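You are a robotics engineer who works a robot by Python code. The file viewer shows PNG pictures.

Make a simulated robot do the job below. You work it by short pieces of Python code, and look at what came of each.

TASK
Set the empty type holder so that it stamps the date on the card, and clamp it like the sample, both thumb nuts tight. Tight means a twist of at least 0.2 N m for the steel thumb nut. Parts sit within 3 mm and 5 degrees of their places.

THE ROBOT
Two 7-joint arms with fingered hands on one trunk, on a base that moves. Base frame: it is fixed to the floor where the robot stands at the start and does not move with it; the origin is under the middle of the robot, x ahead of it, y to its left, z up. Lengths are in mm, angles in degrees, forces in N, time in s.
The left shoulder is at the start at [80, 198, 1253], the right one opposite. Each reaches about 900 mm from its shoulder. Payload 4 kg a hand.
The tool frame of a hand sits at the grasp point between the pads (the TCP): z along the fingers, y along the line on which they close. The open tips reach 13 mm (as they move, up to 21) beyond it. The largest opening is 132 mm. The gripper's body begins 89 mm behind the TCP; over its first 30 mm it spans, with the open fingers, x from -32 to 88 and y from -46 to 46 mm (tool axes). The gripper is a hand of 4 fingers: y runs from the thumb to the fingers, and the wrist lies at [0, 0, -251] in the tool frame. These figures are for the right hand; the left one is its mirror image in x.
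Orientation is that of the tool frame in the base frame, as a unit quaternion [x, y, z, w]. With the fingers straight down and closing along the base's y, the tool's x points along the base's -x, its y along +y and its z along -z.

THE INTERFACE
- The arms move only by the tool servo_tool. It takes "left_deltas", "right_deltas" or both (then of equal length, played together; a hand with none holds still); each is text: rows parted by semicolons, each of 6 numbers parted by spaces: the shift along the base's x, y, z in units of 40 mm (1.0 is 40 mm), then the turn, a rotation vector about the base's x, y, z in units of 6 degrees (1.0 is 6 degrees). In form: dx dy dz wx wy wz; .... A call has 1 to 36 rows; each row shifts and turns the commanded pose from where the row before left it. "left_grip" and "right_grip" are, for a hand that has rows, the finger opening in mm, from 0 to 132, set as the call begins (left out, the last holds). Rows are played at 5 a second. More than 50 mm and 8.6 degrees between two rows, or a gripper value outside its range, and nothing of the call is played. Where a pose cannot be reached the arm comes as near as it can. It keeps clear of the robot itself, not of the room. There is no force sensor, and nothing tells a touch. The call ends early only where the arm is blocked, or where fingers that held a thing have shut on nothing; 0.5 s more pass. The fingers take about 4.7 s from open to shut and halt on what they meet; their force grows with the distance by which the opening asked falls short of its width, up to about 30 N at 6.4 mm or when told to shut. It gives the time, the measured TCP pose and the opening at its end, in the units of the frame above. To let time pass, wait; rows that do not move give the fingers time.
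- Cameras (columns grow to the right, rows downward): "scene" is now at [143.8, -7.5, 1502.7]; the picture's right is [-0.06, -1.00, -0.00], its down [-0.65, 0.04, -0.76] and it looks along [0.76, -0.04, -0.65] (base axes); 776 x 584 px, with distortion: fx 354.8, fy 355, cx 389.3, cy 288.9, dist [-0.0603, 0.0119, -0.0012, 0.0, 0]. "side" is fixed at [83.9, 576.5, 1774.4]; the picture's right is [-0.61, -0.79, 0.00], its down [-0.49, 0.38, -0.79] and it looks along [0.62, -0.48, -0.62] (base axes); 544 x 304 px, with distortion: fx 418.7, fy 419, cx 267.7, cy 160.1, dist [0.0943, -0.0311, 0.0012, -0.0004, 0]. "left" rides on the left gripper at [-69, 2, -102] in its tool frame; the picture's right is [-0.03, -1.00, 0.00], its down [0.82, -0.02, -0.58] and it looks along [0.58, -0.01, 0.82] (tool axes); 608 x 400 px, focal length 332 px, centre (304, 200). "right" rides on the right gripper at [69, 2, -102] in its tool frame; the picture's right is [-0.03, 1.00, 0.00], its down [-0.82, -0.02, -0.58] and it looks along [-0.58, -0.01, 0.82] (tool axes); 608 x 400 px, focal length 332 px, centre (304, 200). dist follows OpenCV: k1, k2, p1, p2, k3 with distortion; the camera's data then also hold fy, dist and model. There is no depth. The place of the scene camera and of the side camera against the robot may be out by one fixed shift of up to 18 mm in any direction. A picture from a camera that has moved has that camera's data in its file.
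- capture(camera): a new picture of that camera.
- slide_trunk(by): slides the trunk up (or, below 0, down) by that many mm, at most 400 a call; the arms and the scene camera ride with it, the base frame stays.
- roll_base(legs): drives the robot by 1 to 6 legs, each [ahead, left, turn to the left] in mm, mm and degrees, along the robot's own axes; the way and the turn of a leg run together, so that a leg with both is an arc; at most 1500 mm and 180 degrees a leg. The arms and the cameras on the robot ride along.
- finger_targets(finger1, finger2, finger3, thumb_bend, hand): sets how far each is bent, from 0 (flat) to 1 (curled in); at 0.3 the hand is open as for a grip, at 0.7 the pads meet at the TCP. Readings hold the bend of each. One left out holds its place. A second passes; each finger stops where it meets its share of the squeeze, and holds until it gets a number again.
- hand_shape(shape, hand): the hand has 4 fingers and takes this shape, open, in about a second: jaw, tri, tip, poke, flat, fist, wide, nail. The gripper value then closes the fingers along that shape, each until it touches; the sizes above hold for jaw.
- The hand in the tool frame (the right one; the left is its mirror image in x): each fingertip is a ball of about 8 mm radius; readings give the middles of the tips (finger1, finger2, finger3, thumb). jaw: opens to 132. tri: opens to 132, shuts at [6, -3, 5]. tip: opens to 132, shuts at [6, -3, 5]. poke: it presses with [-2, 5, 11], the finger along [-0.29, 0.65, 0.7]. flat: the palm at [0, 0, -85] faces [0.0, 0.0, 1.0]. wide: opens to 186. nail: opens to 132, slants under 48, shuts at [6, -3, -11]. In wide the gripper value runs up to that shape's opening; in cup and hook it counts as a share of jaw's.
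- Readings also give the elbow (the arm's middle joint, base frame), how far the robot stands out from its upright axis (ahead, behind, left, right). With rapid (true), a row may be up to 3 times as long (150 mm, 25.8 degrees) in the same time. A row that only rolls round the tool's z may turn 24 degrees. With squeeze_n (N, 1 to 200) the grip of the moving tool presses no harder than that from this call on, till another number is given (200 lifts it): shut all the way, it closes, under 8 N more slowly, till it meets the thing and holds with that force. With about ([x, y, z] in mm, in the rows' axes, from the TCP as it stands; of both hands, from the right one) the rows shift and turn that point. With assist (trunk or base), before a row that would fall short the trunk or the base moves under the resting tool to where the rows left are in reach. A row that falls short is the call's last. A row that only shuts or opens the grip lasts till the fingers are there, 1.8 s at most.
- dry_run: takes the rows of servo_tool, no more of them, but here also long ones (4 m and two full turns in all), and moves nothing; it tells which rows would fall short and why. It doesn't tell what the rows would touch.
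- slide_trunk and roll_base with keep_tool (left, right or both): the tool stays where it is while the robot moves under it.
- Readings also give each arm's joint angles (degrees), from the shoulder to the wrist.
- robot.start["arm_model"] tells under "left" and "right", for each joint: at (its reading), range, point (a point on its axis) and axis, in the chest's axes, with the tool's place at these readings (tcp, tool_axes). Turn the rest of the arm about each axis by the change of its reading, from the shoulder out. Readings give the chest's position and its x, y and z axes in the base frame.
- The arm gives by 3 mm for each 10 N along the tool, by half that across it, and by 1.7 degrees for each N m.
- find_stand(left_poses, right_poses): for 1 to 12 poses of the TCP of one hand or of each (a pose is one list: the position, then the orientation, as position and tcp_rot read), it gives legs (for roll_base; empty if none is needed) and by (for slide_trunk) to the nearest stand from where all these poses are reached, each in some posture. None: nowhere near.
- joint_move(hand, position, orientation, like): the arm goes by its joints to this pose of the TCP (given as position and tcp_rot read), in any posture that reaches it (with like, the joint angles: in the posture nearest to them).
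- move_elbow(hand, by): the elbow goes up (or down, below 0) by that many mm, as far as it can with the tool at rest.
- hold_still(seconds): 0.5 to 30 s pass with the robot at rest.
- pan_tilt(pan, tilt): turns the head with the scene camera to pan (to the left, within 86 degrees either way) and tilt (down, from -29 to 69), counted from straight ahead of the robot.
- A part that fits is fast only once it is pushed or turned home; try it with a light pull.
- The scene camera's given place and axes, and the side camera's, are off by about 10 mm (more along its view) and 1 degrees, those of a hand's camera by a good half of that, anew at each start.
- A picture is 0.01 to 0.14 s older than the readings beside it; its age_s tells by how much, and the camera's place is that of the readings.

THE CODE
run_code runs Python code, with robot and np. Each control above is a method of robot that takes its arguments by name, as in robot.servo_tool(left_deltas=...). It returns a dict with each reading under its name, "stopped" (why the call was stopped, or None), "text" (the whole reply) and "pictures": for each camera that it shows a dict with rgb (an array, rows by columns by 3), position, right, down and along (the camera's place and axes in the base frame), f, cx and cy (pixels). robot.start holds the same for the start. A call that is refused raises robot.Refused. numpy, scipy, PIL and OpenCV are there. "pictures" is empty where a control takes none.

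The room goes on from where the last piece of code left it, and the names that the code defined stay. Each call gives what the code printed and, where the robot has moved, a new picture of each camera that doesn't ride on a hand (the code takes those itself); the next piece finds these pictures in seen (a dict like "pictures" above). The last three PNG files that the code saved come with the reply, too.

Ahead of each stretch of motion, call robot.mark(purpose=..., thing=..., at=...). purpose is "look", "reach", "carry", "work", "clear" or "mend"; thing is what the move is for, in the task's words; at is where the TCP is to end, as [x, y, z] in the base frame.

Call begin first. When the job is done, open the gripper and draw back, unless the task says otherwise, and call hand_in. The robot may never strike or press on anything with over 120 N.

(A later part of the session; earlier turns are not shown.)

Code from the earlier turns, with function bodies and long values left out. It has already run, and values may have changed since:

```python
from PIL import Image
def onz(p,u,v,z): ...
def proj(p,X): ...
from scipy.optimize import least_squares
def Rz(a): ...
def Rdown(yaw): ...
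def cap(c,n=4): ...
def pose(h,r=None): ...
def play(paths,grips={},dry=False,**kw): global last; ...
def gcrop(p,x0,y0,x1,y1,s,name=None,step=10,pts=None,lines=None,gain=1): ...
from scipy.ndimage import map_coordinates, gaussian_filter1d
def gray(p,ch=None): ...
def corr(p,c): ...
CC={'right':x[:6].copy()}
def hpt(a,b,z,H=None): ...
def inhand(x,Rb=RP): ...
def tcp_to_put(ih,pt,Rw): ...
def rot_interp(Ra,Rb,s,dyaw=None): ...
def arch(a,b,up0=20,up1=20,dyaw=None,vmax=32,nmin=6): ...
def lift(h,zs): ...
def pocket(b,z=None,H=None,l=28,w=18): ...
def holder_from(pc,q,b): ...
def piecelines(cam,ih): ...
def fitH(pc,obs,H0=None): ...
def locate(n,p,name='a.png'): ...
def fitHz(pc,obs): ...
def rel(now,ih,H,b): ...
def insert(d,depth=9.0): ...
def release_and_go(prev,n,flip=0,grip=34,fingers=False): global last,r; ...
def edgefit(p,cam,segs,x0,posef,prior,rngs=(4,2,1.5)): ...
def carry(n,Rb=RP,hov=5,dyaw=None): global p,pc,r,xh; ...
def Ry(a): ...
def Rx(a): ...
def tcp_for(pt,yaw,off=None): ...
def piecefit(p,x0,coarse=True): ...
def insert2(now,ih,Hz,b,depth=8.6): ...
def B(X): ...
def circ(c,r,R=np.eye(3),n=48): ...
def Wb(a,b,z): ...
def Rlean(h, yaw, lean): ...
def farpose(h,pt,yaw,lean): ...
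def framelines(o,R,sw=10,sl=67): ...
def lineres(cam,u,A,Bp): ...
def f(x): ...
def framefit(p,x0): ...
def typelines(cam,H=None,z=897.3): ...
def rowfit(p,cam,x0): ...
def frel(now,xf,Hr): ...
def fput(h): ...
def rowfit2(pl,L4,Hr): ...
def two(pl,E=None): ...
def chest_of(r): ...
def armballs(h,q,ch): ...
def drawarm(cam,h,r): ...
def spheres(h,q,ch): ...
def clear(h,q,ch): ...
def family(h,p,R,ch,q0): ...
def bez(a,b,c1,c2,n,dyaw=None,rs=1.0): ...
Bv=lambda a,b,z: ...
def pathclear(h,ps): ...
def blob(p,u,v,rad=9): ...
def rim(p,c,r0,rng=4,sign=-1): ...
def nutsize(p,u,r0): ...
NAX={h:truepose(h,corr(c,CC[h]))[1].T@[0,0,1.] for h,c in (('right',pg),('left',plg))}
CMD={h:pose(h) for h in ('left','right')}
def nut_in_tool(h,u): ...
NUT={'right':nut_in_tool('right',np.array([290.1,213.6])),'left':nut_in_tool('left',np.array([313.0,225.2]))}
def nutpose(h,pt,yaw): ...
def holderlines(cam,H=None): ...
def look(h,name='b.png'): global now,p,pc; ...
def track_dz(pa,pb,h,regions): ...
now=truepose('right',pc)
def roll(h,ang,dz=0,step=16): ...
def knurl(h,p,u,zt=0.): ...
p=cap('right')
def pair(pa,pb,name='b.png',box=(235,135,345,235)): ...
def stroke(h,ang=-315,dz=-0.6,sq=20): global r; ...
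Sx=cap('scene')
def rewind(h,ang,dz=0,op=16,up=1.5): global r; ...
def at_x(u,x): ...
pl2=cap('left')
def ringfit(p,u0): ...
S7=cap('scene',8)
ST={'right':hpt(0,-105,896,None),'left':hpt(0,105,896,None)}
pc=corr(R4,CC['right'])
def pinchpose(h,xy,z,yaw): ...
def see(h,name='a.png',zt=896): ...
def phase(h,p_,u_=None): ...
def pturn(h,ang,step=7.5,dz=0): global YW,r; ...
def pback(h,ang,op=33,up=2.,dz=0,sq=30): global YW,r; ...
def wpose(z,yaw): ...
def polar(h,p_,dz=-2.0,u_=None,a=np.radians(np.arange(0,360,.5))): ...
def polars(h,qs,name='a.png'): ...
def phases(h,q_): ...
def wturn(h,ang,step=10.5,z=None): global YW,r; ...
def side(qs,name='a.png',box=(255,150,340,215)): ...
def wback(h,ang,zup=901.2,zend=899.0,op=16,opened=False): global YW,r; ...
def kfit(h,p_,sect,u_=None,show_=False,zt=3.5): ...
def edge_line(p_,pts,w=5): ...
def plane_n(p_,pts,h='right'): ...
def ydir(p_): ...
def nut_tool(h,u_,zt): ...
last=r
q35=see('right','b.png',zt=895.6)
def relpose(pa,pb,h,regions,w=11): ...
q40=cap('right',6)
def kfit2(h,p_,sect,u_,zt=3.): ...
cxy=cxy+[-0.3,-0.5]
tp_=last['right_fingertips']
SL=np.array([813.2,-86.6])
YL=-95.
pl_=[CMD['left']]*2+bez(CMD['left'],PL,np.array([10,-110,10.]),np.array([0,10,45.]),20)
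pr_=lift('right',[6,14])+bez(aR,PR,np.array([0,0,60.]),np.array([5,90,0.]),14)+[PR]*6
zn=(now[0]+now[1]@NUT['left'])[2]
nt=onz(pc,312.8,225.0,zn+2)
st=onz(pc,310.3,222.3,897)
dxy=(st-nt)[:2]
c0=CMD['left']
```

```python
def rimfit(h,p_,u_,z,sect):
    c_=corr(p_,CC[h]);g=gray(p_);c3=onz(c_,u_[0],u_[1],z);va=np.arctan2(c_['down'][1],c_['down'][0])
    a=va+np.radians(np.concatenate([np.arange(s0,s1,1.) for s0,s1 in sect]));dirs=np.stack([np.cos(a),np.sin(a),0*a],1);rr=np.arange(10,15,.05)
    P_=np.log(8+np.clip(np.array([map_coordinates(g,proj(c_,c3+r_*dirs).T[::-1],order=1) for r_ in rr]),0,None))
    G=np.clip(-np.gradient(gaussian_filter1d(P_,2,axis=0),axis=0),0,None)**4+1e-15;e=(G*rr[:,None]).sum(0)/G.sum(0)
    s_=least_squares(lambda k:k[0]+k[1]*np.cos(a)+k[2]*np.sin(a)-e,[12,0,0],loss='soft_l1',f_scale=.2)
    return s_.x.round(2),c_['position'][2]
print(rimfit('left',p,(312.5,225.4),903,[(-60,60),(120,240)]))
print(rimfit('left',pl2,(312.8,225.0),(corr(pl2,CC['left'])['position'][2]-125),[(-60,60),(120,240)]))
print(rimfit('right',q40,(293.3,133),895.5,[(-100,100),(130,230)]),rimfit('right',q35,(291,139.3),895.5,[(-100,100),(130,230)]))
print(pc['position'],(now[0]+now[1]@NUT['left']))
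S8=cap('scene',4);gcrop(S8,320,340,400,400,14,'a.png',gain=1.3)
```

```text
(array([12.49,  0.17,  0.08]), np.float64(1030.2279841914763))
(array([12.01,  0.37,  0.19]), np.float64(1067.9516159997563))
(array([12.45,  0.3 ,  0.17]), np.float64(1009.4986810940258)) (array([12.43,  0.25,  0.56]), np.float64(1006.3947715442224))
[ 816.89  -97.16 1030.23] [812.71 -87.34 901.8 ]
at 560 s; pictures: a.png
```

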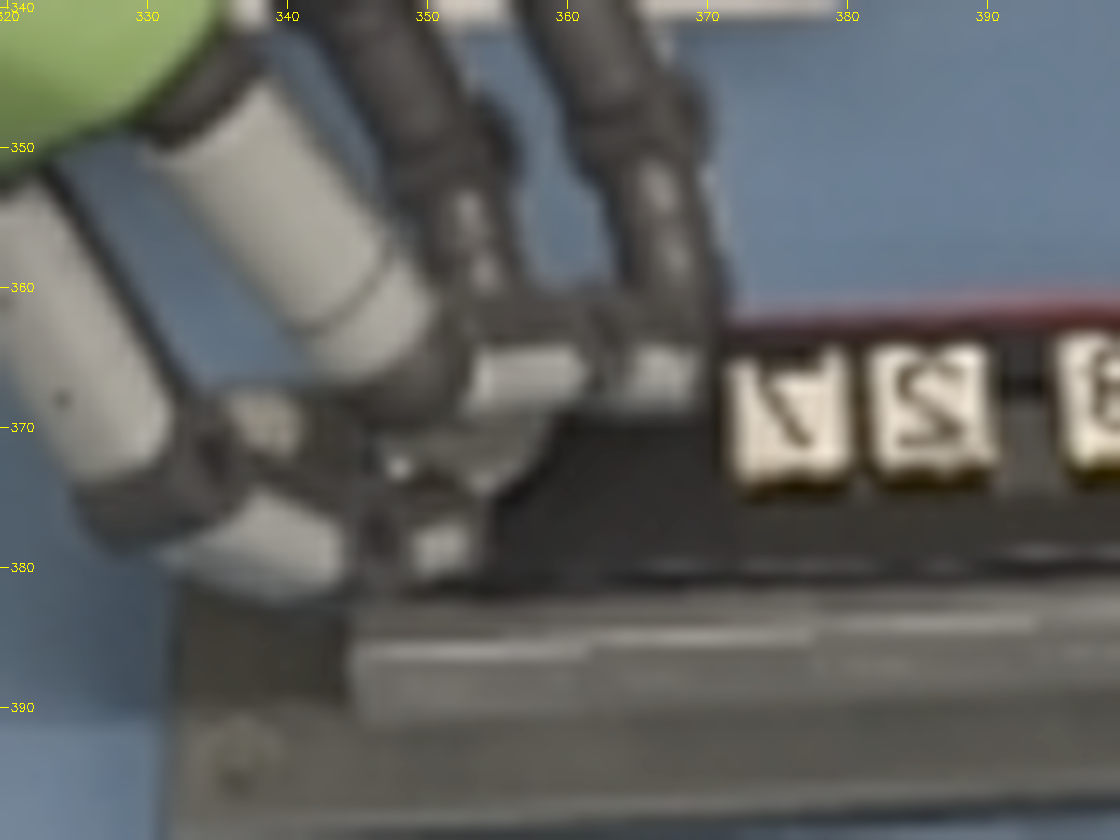

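```python
robot.mark(purpose="work",thing="left thumb nut",at=nutpose('left',[*SL,899],YL-24)[0].round(1).tolist())
pL0=p
c0=CMD['left'];ctr=c0[0]+c0[1]@NUT['left']
pp=[(ctr+Rz(a_)@(c0[0]-ctr),Rz(a_)@c0[1]) for a_ in (-6,-12,-18,-24)]
d_=play({'left':pp},dry=True)
assert 'fall short' not in d_['text']
r=play({'left':pp})
robot.capture(camera='left')
look('left')
print(rimfit('left',p,(312.5,225.4),903,[(-60,60),(120,240)]))
```

```text
every row is in reach
left fingertips at the last pose, as now bent (base frame): [[808.0, -117.0, 920.0], [829.0, -95.0, 898.0], [797.0, -77.0, 898.0], [797.0, -110.0, 920.0]]
t 561.8 stopped None chest [243.6, -175.3, 1238.8]
left [ 810.5 -100.   916.2] yaw -118.79 tilt [-16.12 -28.95] w 8.8 
  tips [[-18.6, 7.3, 4.2], [17.8, 15.3, 4.9], [17.5, -21.9, 5.0], [-17.8, -6.0, 4.4]] bend [0.71, 0.66, 0.62, 0.71] 
  q [-6.8, 37.8, 42.8, 17.8, 152.2, 149.3, 99.6]
  err left [-0.68 -1.2   3.9 ] [-0.25  0.4   0.15]
nut at [ -0.62 102.42 901.07] cmd [  0.86 104.89 898.  ] tcp-based [ -0.1  103.74 901.83]
(array([12.41,  0.35,  0.19]), np.float64(1029.525083682366))
at 564 s; pictures: scene, side, b.png
```

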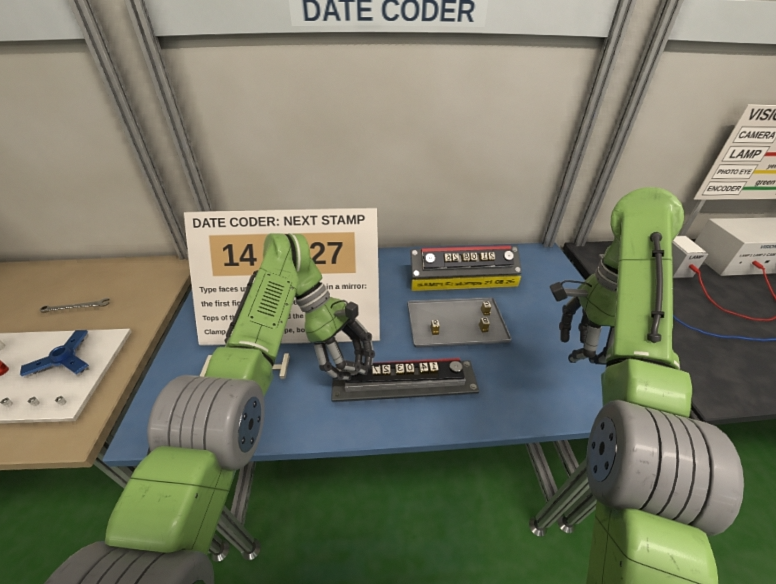

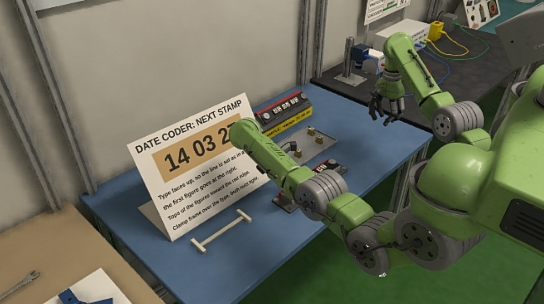

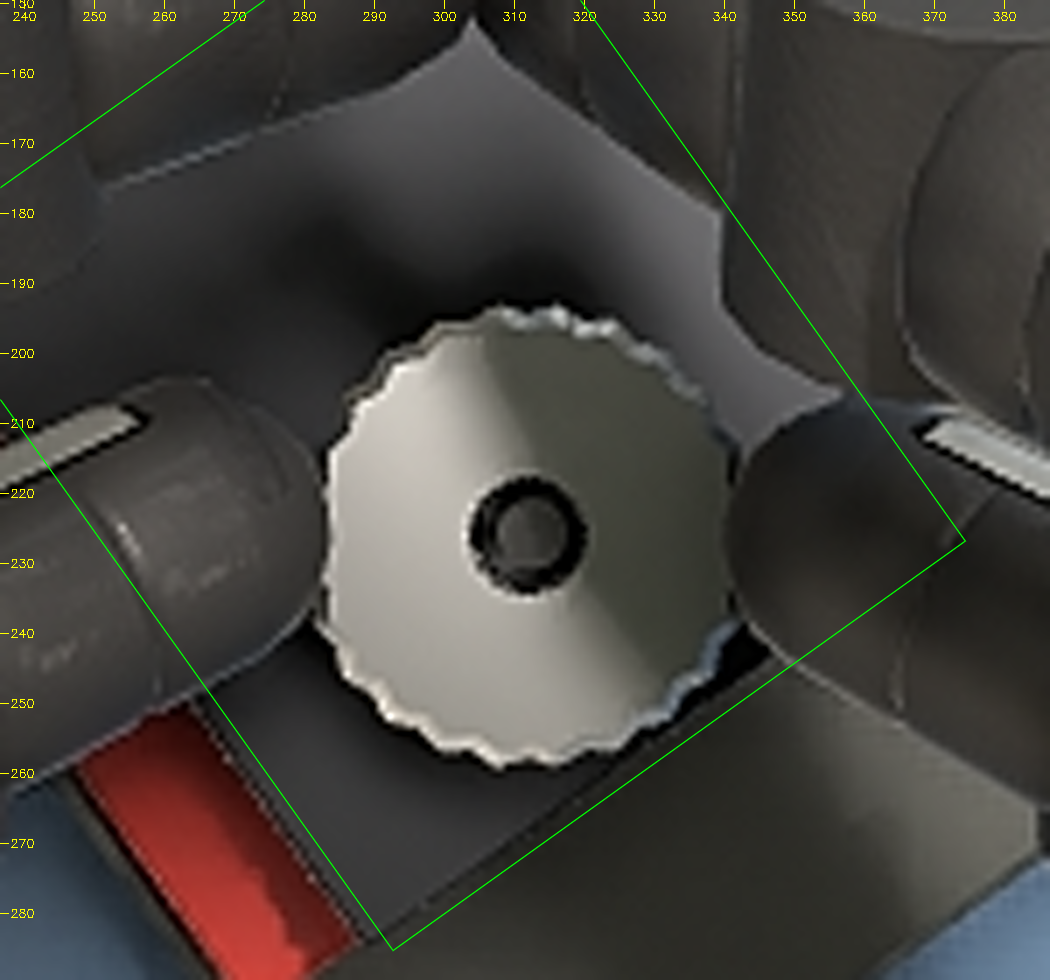

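```python
r=play({'left':lift('left',[2,3,3,3,3,3,3,3])},{'left':36},squeeze_n=200)
pL1=cap('left',2)
wxy=np.array([813.7,-87.0]);YW=-78.
robot.mark(purpose="reach",thing="left thumb nut",at=[813.7,-87,904])
c0=CMD['left'];a_=(c0[0]+[0,0,17],c0[1])
pp=lift('left',[7,17])+bez(a_,wpose(918,YW),np.array([0,0,4.]),np.array([0,0,8.]),10)
for P_ in pp: print((P_[0]+P_[1]@np.array([18,0,5.])).round(1),end=' ')
d_=play({'left':pp+[wpose(904,YW-a) for a in (0,50,100,150,200,250,290)]},dry=True)
gcrop(pL1,230,150,390,290,6,'b.png')
```

```text
t 567.4 stopped None chest [244.0, -174.8, 1238.8]
left [810.4 -99.7 916.7] yaw -119.02 tilt [-16.11 -28.63] w 35.6 
  tips [[-18.2, 26.6, 5.4], [18.5, 25.4, 4.8], [17.6, -25.9, 5.6], [-18.1, -25.8, 4.6]] bend [0.59, 0.59, 0.59, 0.59] 
  q [-6.9, 37.5, 43.3, 17.8, 151.9, 149.5, 99.4]
  err left [-0.78 -0.9   1.4 ] [ 0.06  0.24 -0.08]
[817.  -88.4 907.9] [817.  -88.4 917.9] [816.7 -87.4 919.1] [816.4 -85.7 920. ] [816.  -83.4 920.5] [815.5 -80.5 920.3] [814.8 -77.4 919.5] [813.9 -74.5 918.2] [812.9 -72.1 916.7] [811.9 -70.5 915.2] [810.9 -69.6 914. ] [810.  -69.4 913. ] every row is in reach
left fingertips at the last pose, as now bent (base frame): [[834.0, -63.0, 899.0], [799.0, -58.0, 899.0], [791.0, -110.0, 899.0], [827.0, -115.0, 899.0]]
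at 567 s; pictures: scene, side, b.png
```

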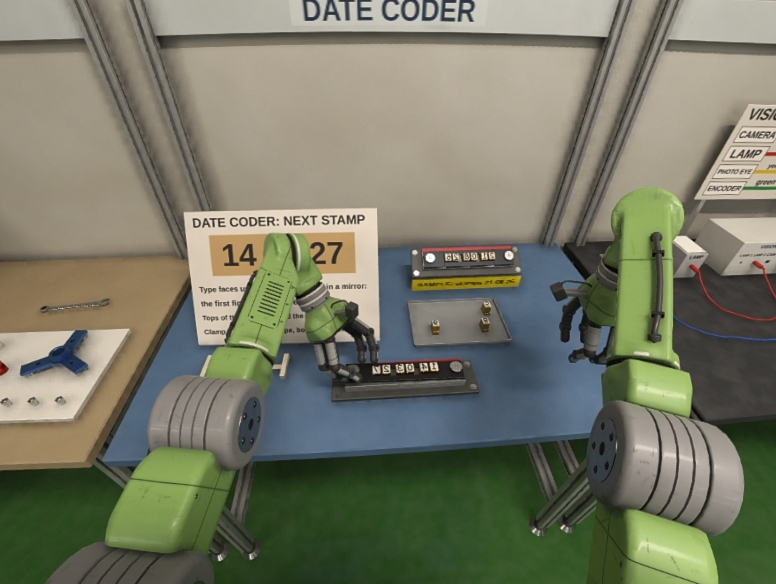

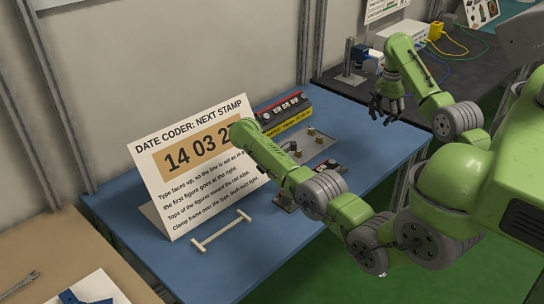

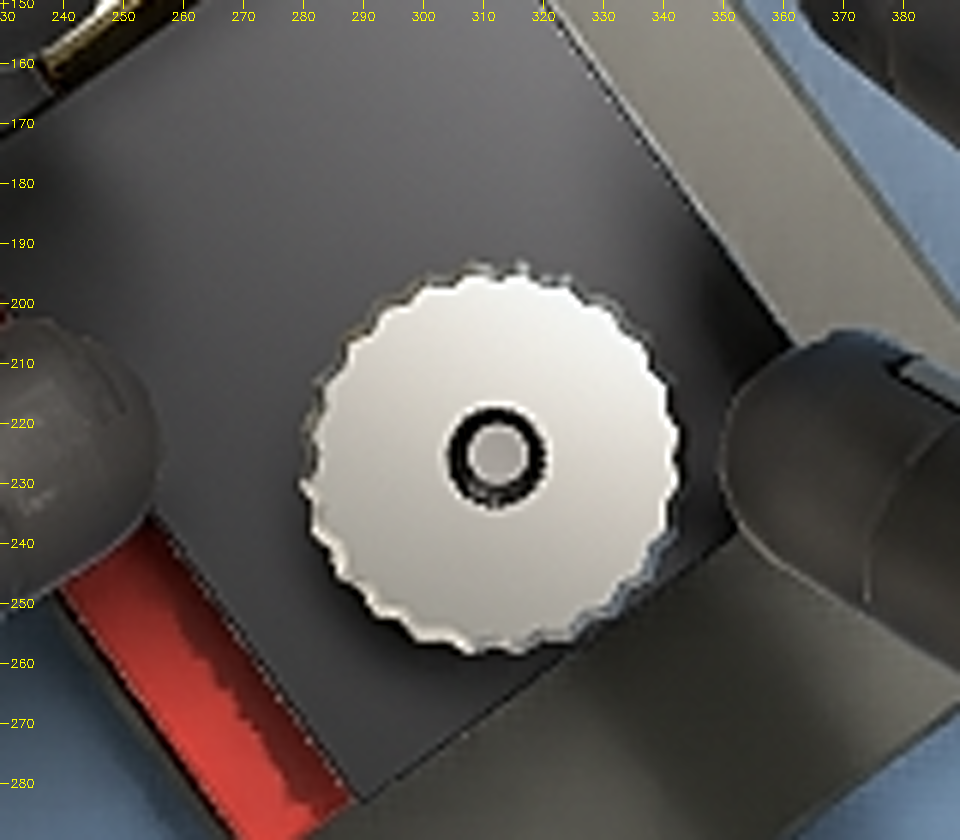

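```python
pp=lift('left',[7,15])+bez((c0[0]+[0,0,15],c0[1]),wpose(915,YW),np.array([0,0,3.]),np.array([0,0,10.]),9)+[wpose(909,YW),wpose(905,YW),wpose(902.5,YW)]
r=play({'left':pp})
robot.capture(camera='left')
ST['left']=np.array([813.0,-87.6,897.3])
l0=see('left','b.png',zt=902)
for z_ in (900,904): print(rimfit('left',l0,(303,185),z_,[(-90,90),(130,230)]))
```

```text
t 570.5 stopped None chest [243.2, -174.3, 1242.6]
left [813.1 -87.1 903.2] yaw -78.23 tilt [-0.34  0.13] w 36.0 
  tips [[-18.2, 26.6, 5.4], [18.5, 25.4, 4.8], [17.6, -25.9, 5.6], [-18.1, -25.8, 4.6]] bend [0.59, 0.59, 0.59, 0.59] 
  q [-19.5, 20.6, 54.8, 36.3, 121.5, 146.0, 146.2]
  err left [-0.6 -0.1  0.7] [ 0.13  0.34 -0.23]
true tcp [812.6  -87.53 903.43] yaw -78.19 pinch-stud [  3.28 -17.55   6.13] pred px [302.6  183.52]
balls z [np.float64(897.9), np.float64(898.6), np.float64(897.9), np.float64(898.9)]
ring [303.43 192.7    9.4    5.07 -19.38  -2.96   0.18] 10.6 -> [-0.45  0.74  4.7 ]
(array([12.6 , -0.41,  2.05]), np.float64(998.3399115639432))
(array([12.29, -0.52,  2.18]), np.float64(998.3399115639432))
at 571 s; pictures: scene, side, b.png
```

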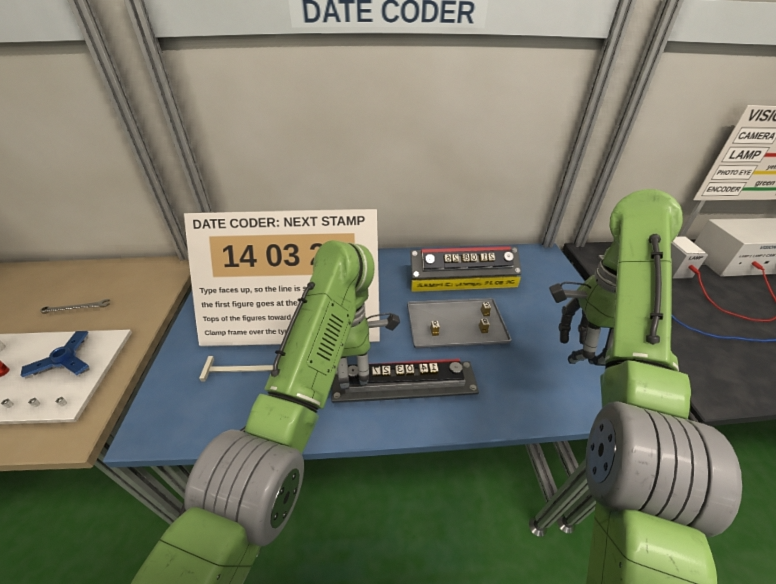

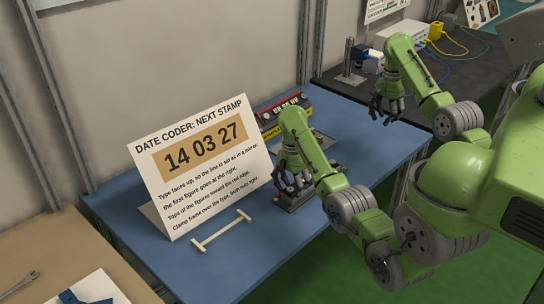

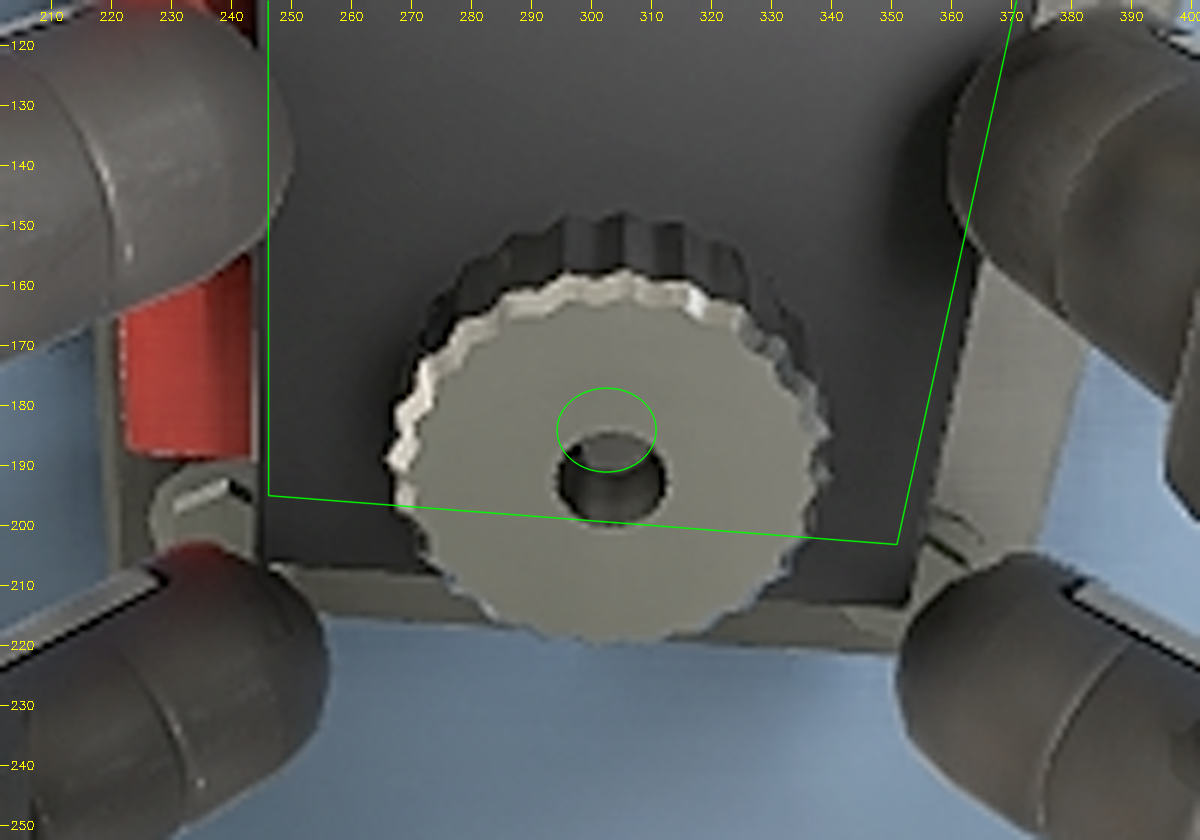

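```python
S9=cap('scene',8)
a_=gcrop(S9,325,350,490,405,8,None,gain=1.4);b_=gcrop(Sx,325,350,490,405,8,None,gain=1.4);c_=gcrop(S7,325,350,490,405,8,None,gain=1.4)
Image.fromarray(np.vstack([b_,c_,a_])).save('a.png')
gcrop(l0,100,0,500,260,3,'b.png',50,gain=1.3,lines=holderlines(corr(l0,CC['left'])))
Rw=cap('right',4);gcrop(Rw,0,0,608,400,2,'c.png',50,gain=1.3)
```

```text
at 571 s; pictures: a.png, b.png, c.png
```

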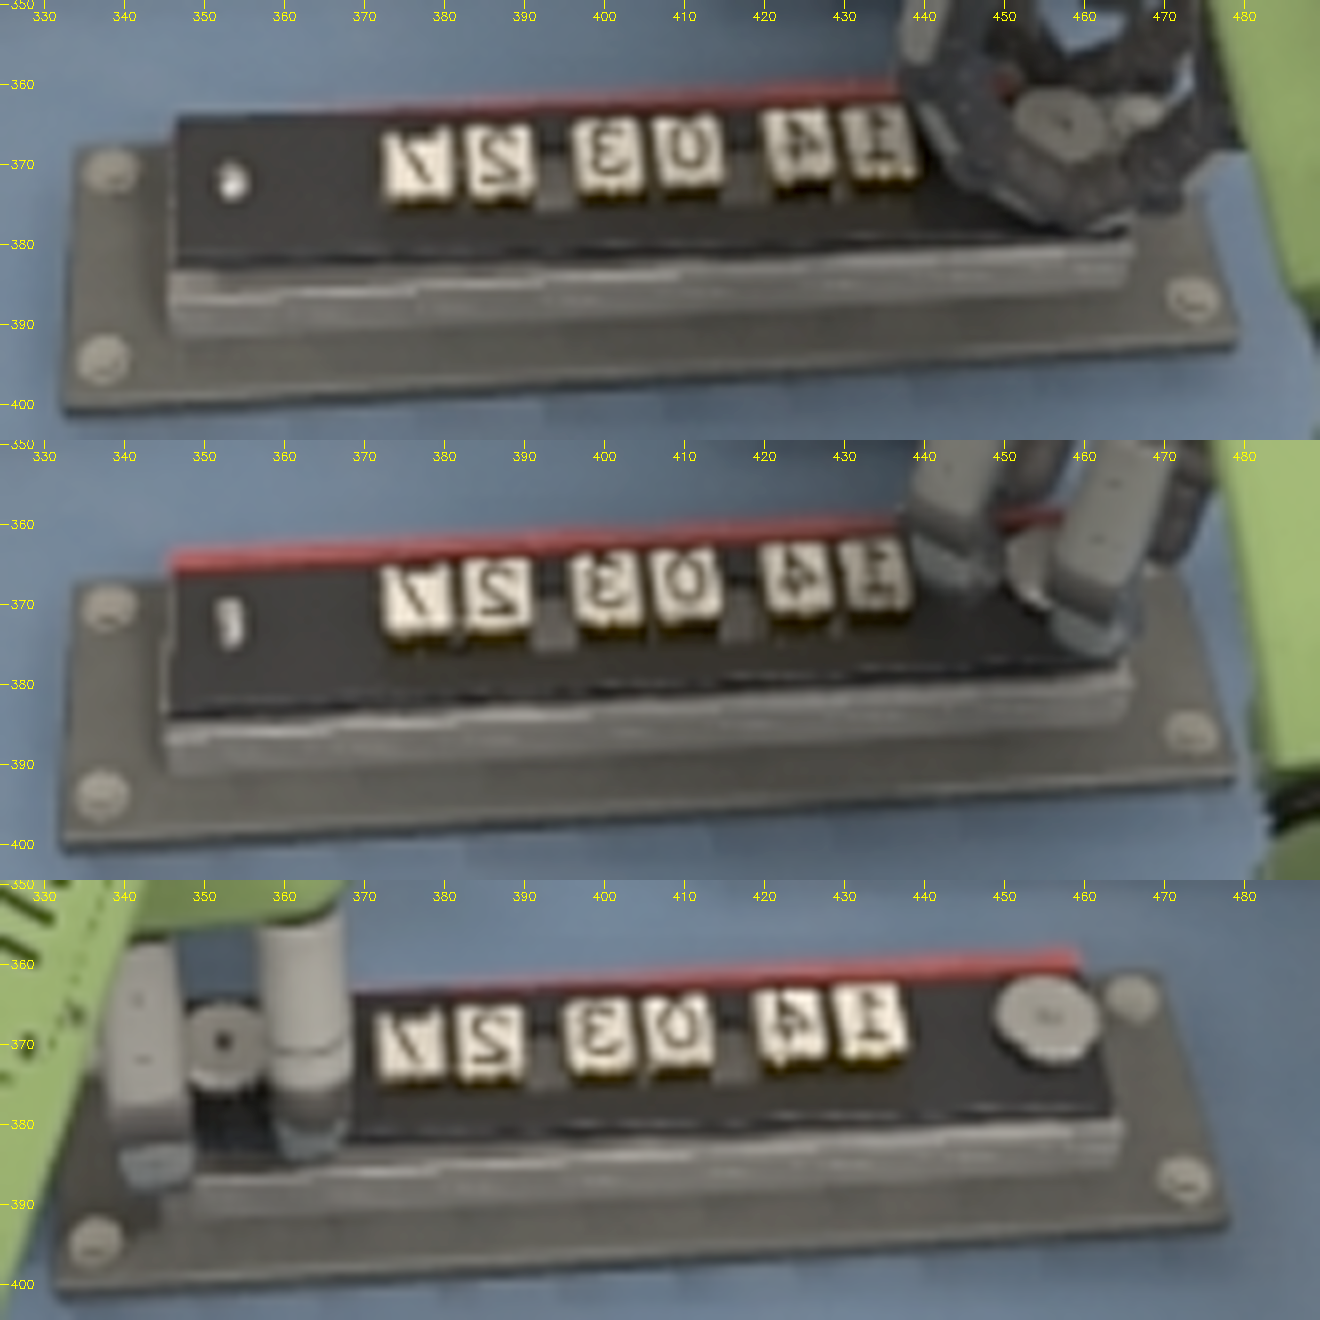

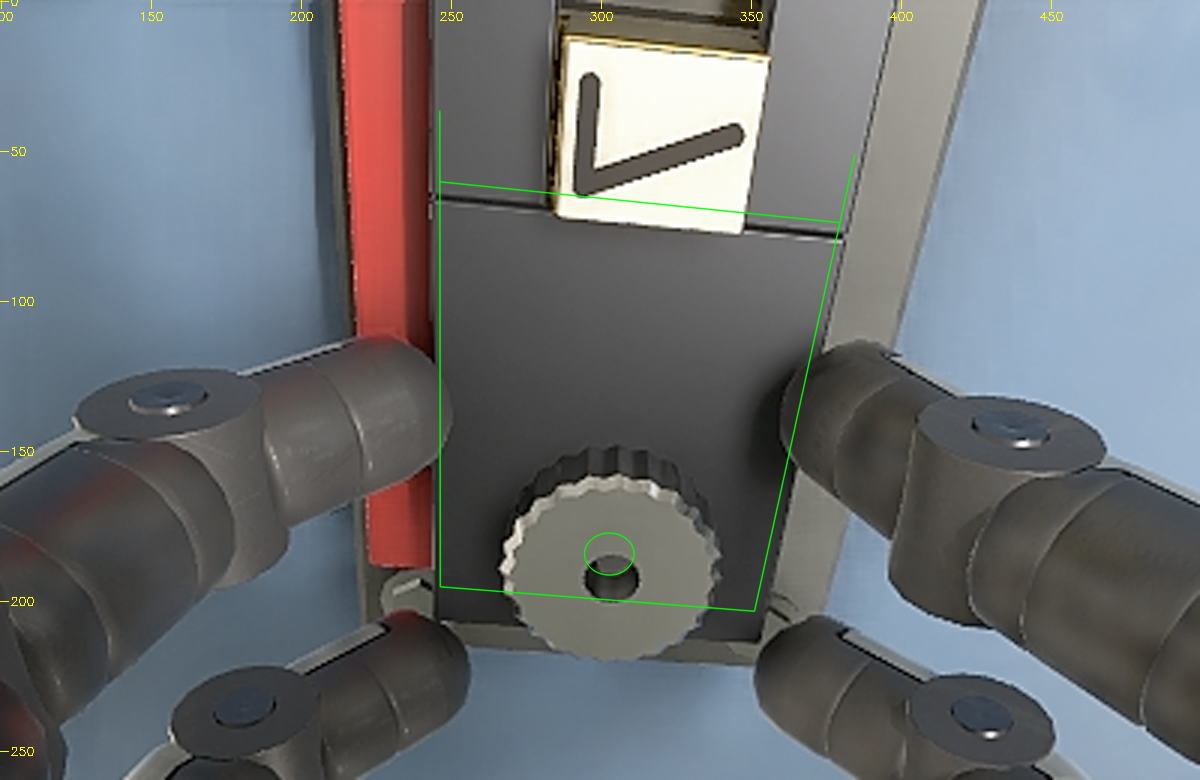

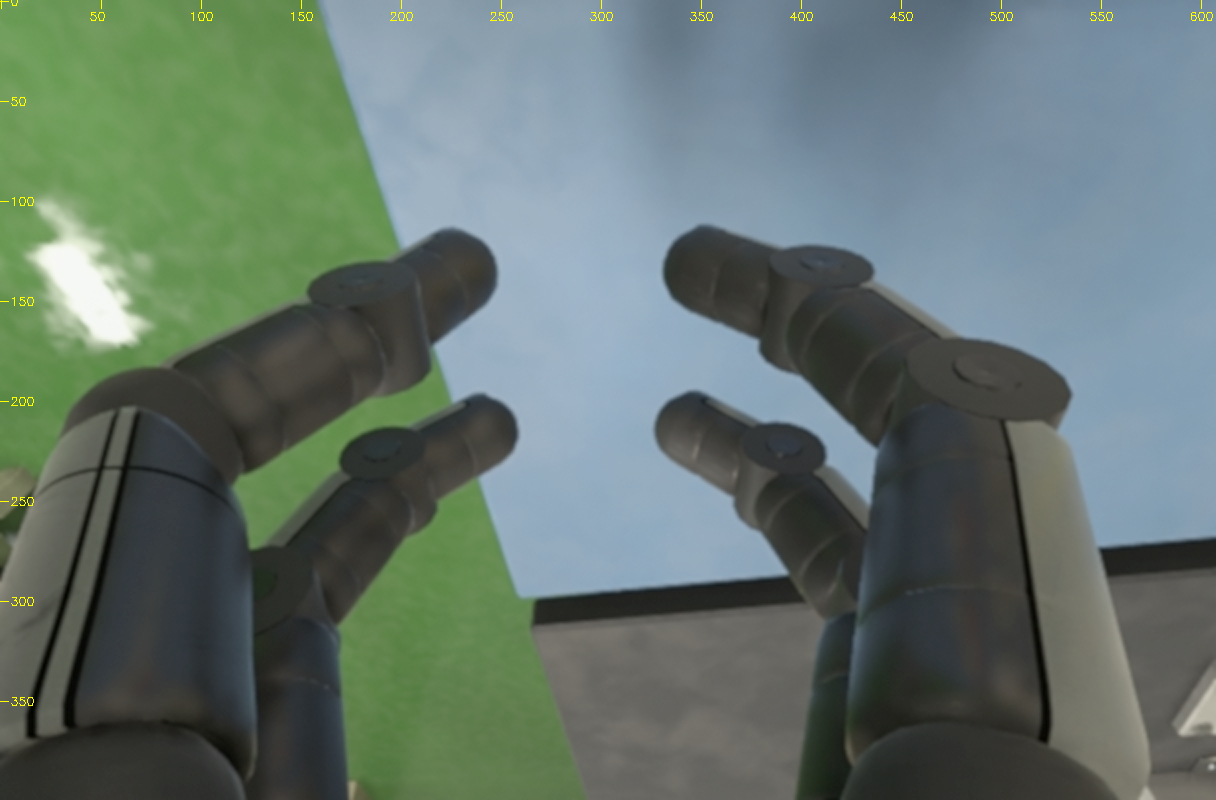

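```python
cxyR=cxy.copy();wxyR=np.array([839.3,-295.1]);print(cxyR)
aL=(CMD['left'][0]+[0,0,16],CMD['left'][1]);PLp=(np.array([715.,230,1010]),Rdown(-95))
pl_=lift('left',[7,16])+bez(aL,PLp,np.array([0,0,60.]),np.array([25,-110,0.]),16)+[PLp]*6
PR1=pinchpose('right',cxyR,908,-143)
pr_=[CMD['right']]*6+bez(CMD['right'],PR1,np.array([5,80,0.]),np.array([0,0,50.]),18)
print(len(pl_),len(pr_))
d_=play({'left':pl_,'right':pr_},dry=True)
more=[(np.r_[wxyR,925],Rdown(-100)),(np.r_[wxyR,925],Rdown(0)),(np.r_[wxyR,925],Rdown(125)),(np.r_[SL,925],Rdown(125))]+[(np.r_[SL,901],Rdown(a_)) for a_ in (125,60,0,-60,-120,-170)]
d_=play({'left':pl_+[PLp]*len(more),'right':pr_+more},dry=True)
```

```text
[ 838.8 -295.6]
24 24
left hand would fall short: row 13, 14, 15, 16 (row 13: joint 3, 6 at its end (1 is at the shoulder); short by 32.0 mm and 1.0 degrees; the last pose is in reach with the trunk moved by 50.0 mm; with assist the robot looks for a place from which the rows are in reach)
left fingertips at the last pose, as now bent (base frame): [[739.0, 210.0, 1005.0], [742.0, 246.0, 1005.0], [690.0, 251.0, 1005.0], [687.0, 215.0, 1005.0]]
right fingertips at the last pose, as now bent (base frame): [[853.0, -313.0, 904.0], [823.0, -334.0, 904.0], [797.0, -299.0, 904.0], [825.0, -276.0, 904.0]]
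left hand would fall short: row 13, 14, 15, 16, 17, 18, 19, 20, 21, 22, 23, 24, 25, 26, 27, 28, 29, 30, 31, 32, 33, 34 (row 13: joint 3, 6 at its end (1 is at the shoulder); short by 32.0 mm and 1.0 degrees; the last pose is in reach with the trunk moved by 50.0 mm; with assist the robot looks for a place from which the rows are in reach)
left fingertips at the last pose, as now bent (base frame): [[739.0, 210.0, 1005.0], [742.0, 246.0, 1005.0], [690.0, 251.0, 1005.0], [687.0, 215.0, 1005.0]]
right fingertips at the last pose, as now bent (base frame): [[835.0, -105.0, 897.0], [799.0, -110.0, 897.0], [792.0, -67.0, 897.0], [827.0, -60.0, 897.0]]
at 571 s; pictures: scene, side
```

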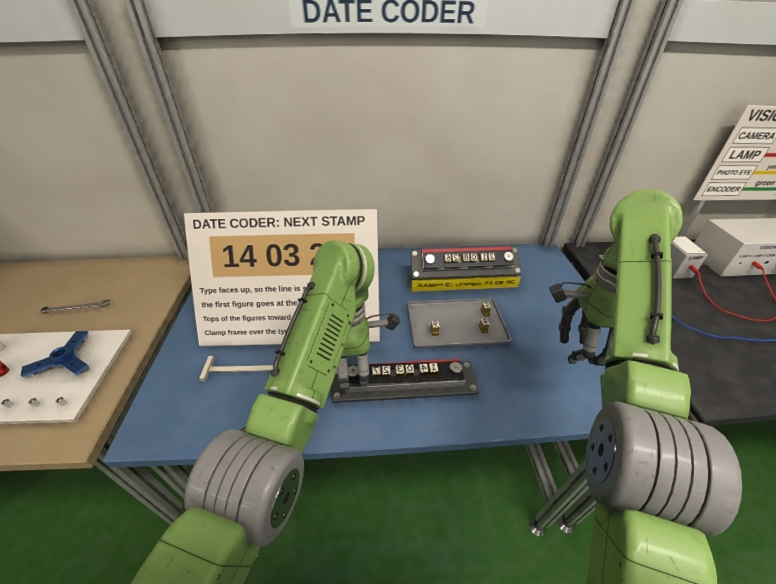

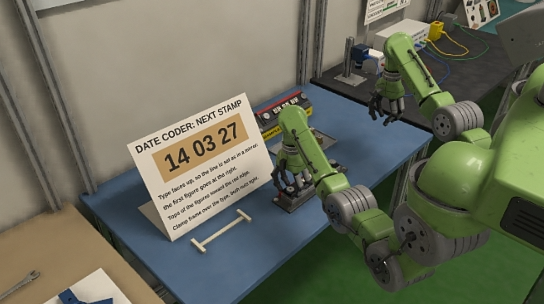

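```python
PLp=(np.array([745.,215,962]),Rlean('left',-93,25))
pl_=lift('left',[7,16])+bez(aL,PLp,np.array([0,0,40.]),np.array([15,-110,0.]),16)+[PLp]*6
d_=play({'left':pl_+[PLp]*len(more),'right':pr_+more},dry=True)
assert 'fall short' not in d_['text']
robot.mark(purpose="mend",thing="right thumb nut",at=pinchpose('right',cxyR,898,-143)[0].round(1).tolist())
r=play({'left':pl_,'right':pr_});YW=-143.;cxy=cxyR.copy()
robot.capture(camera='right')
q50=see('right','b.png',zt=895.6)
S10=cap('scene',8);gcrop(S10,325,350,490,405,8,'a.png',gain=1.4)
```

```text
every row is in reach
left fingertips at the last pose, as now bent (base frame): [[769.0, 195.0, 965.0], [771.0, 228.0, 950.0], [719.0, 231.0, 950.0], [717.0, 198.0, 965.0]]
right fingertips at the last pose, as now bent (base frame): [[835.0, -105.0, 897.0], [799.0, -110.0, 897.0], [792.0, -67.0, 897.0], [827.0, -60.0, 897.0]]
t 576.4 stopped None chest [242.9, -171.8, 1252.2]
left [743.6 214.5 963.9] yaw -93.24 tilt [ -1.32 -24.34] w 36.0 
  tips [[-18.2, 26.6, 5.4], [18.5, 25.4, 4.8], [17.6, -25.9, 5.6], [-18.1, -25.8, 4.6]] bend [0.59, 0.59, 0.59, 0.59] 
  q [26.2, 24.0, 73.6, 5.9, 132.8, 159.4, 82.0]
right [ 824.1 -305.1  908.7] yaw -142.80 tilt [0.33 0.11] w 30.0 
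  tips [[17.8, 23.1, 5.7], [-17.9, 21.9, 5.1], [-18.7, -21.7, 5.2], [17.4, -23.1, 4.3]] bend [0.61, 0.61, 0.61, 0.61] 
  q [0.0, 2.9, 83.2, 20.6, 50.4, -135.0, 109.8]
  err left [-1.4 -0.5  1.9] [-0.18 -0.05 -0.23]
  err right [-0.32  1.33  0.7 ] [ 0.11 -0.33  0.2 ]
true tcp [ 823.38 -306.14  908.87] yaw -142.98 pinch-stud [-0.7  -0.39 11.65] pred px [290.61 126.72]
balls z [np.float64(903.3), np.float64(903.7), np.float64(903.5), np.float64(904.6)]
ring [292.25 129.8   10.33  -2.13   0.96   9.1    2.46] 24.6 -> [-1.26 -1.61 -1.7 ]
at 576 s; pictures: scene, side, b.png, a.png
```

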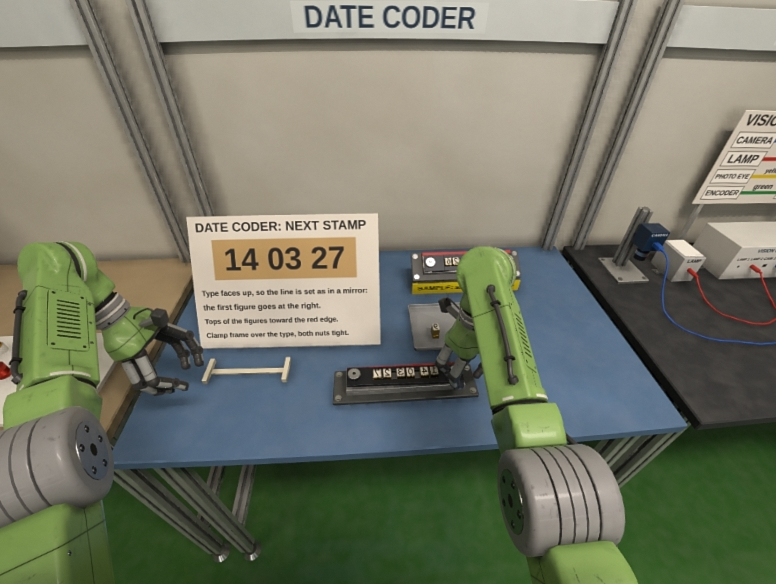

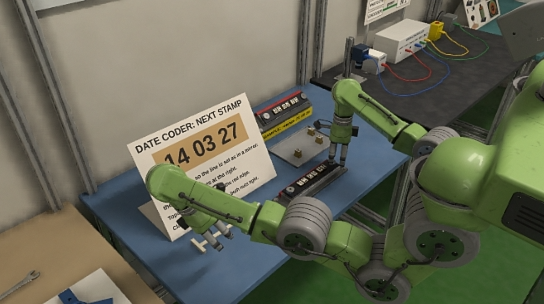

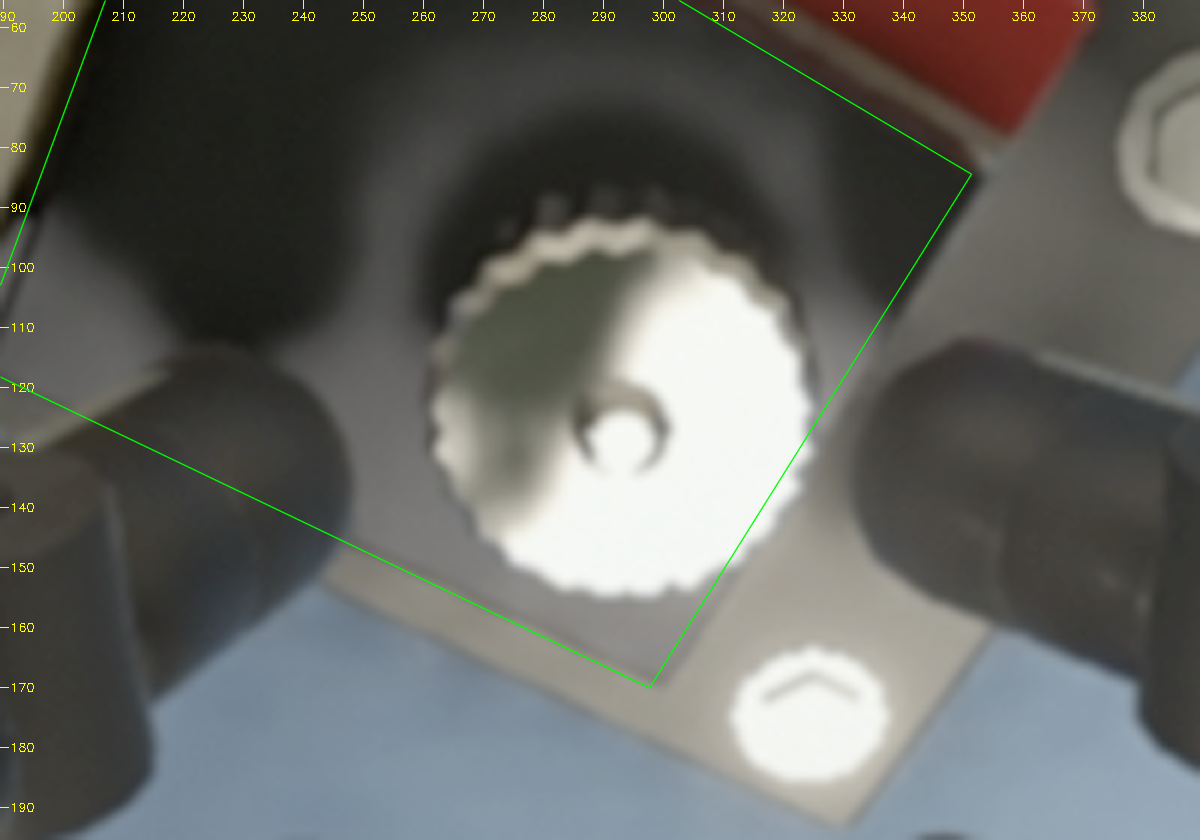

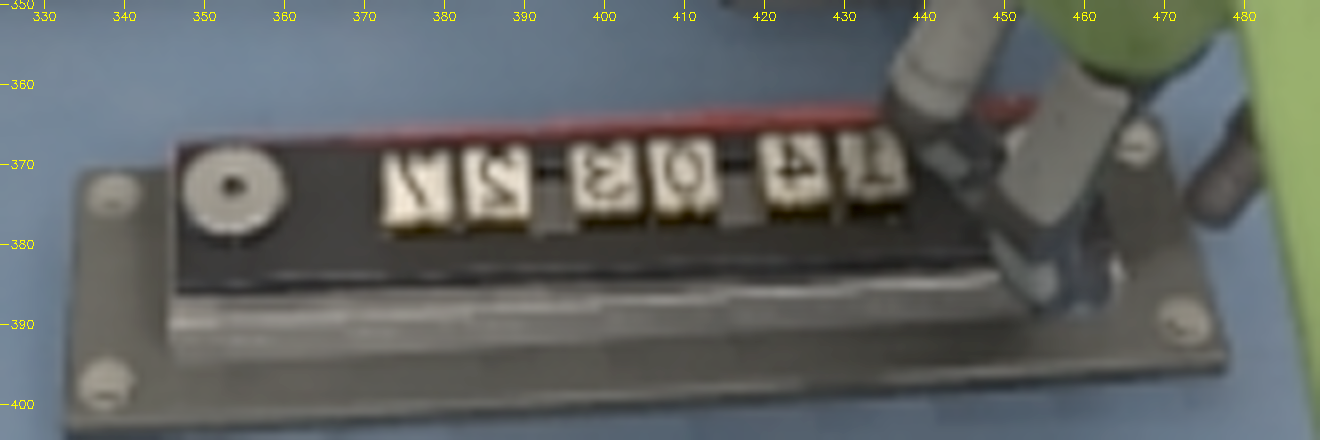

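```python
cxy=cxyR+[0.4,-0.2]
pp=[pinchpose('right',cxy,z_,y_) for z_,y_ in ((905.5,-136),(903,-129),(900.5,-122),(898.6,-121),(897.3,-121))]
r=play({'right':pp},{'right':27});YW=-121.
q51=see('right','b.png',zt=895.6)
assert pose('right')[0][2]<899.8
r=play({'right':[pinchpose('right',cxy,897.0,YW)]*8},{'right':0},squeeze_n=200)
tp_=last['right_fingertips']
assert 15.5<tp_[0][1]<20 and -20<tp_[3][1]<-15.5
pturn('right',46,6.6,dz=0.6)
q52=see('right','b.png',zt=895.6)
side([q51,q52],box=(235,85,350,190))
```

```text
t 577.9 stopped None chest [242.4, -171.9, 1252.3]
right [ 829.4 -309.4  899.8] yaw -120.92 tilt [0.14 0.21] w 26.5 
  tips [[18.1, 22.8, 4.6], [-18.6, 21.1, 5.5], [-17.9, -21.0, 4.7], [17.9, -22.5, 6.0]] bend [0.62, 0.62, 0.62, 0.62] 
  q [0.7, 4.7, 77.9, 24.3, 51.0, -135.6, 87.6]
  err right [-0.53  1.83  2.5 ] [ 0.21 -0.14  0.08]
true tcp [ 829.2  -309.2   899.68] yaw -121.01 pinch-stud [0.02 1.13 2.46] pred px [291.51 141.36]
balls z [np.float64(895.2), np.float64(894.1), np.float64(894.9), np.float64(893.7)]
ring [291.54 138.1    8.64  -0.34   2.48   5.86   0.85] 8.2 -> [ 0.25  0.43 -1.7 ]
Traceback (most recent call last):
  File "code149", line 5, in <module>
    assert pose('right')[0][2]<899.8
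           ^^^^^^^^^^^^^^^^^^^^^^^^^
AssertionError
at 578 s; pictures: scene, side, b.png
```

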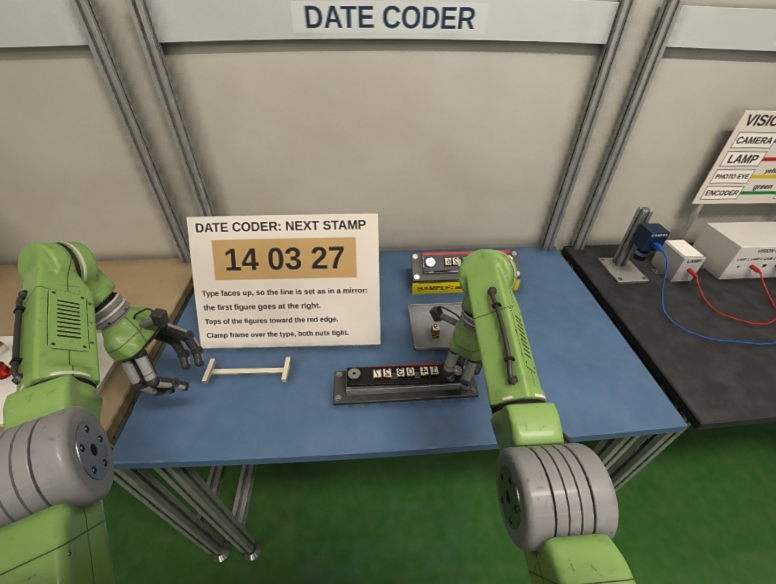

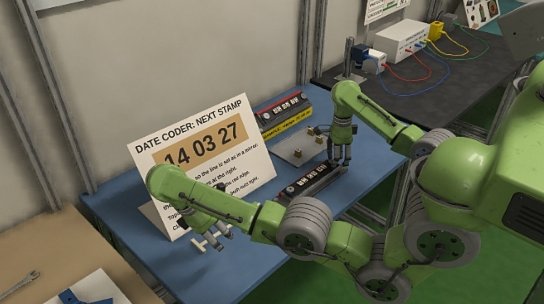

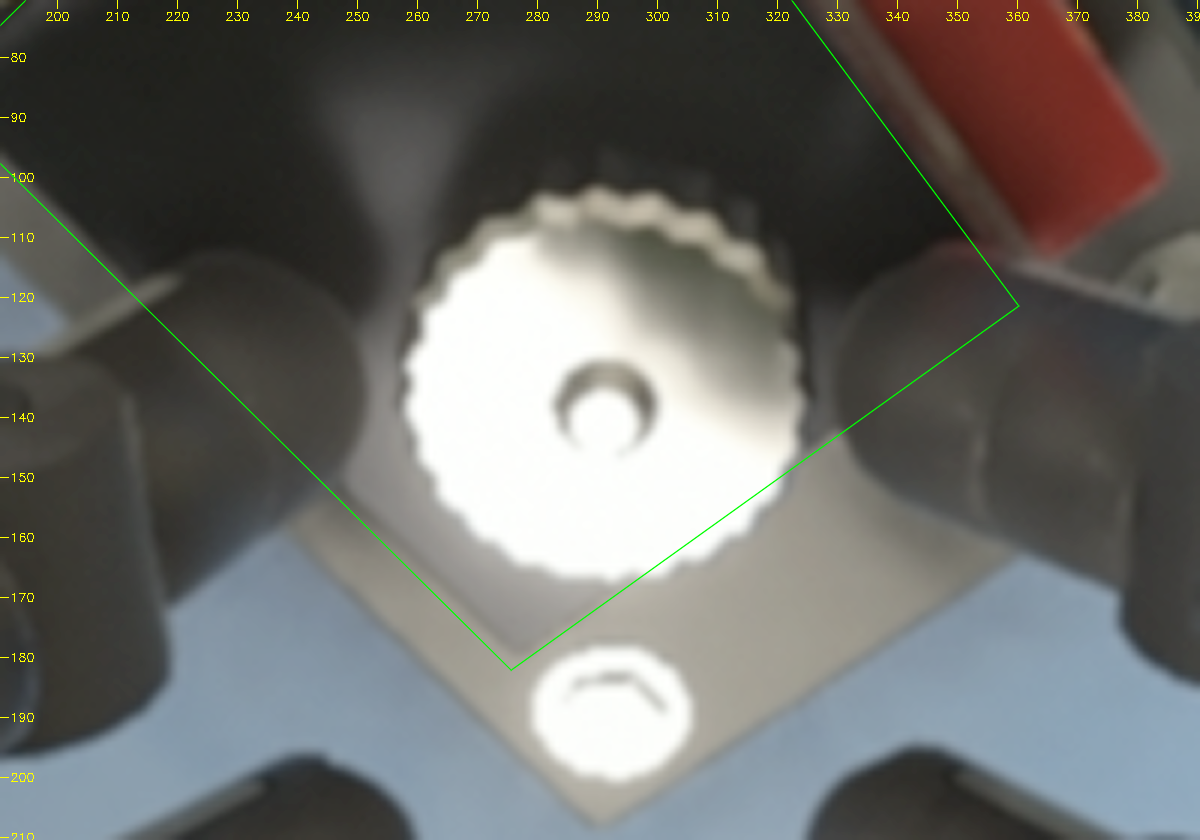

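```python
r=play({'right':[pinchpose('right',cxy,896.2,YW)]*8},{'right':0},squeeze_n=200)
tp_=last['right_fingertips']
assert 15.5<tp_[0][1]<20 and -20<tp_[3][1]<-15.5
pturn('right',46,6.6,dz=0.8)
q52=see('right','b.png',zt=895.6)
side([q51,q52],box=(235,85,350,190))
```

```text
t 579.7 stopped None chest [243.0, -171.5, 1250.8]
right [ 828.5 -309.3  898.3] yaw -120.92 tilt [0.14 0.21] w 15.1 
  tips [[17.6, 17.9, 4.1], [-17.7, 4.6, 4.3], [-17.8, -5.3, 3.4], [19.1, -15.5, 3.2]] bend [0.64, 0.72, 0.72, 0.64] 
  q [0.7, 4.4, 77.9, 24.4, 50.9, -135.4, 87.5]
  err right [-1.43  1.93  2.1 ] [ 0.21 -0.14  0.08]
Traceback (most recent call last):
  File "code150", line 3, in <module>
    assert 15.5<tp_[0][1]<20 and -20<tp_[3][1]<-15.5
           ^^^^^^^^^^^^^^^^^^^^^^^^^^^^^^^^^^^^^^^^^
AssertionError
at 580 s; pictures: scene, side
```

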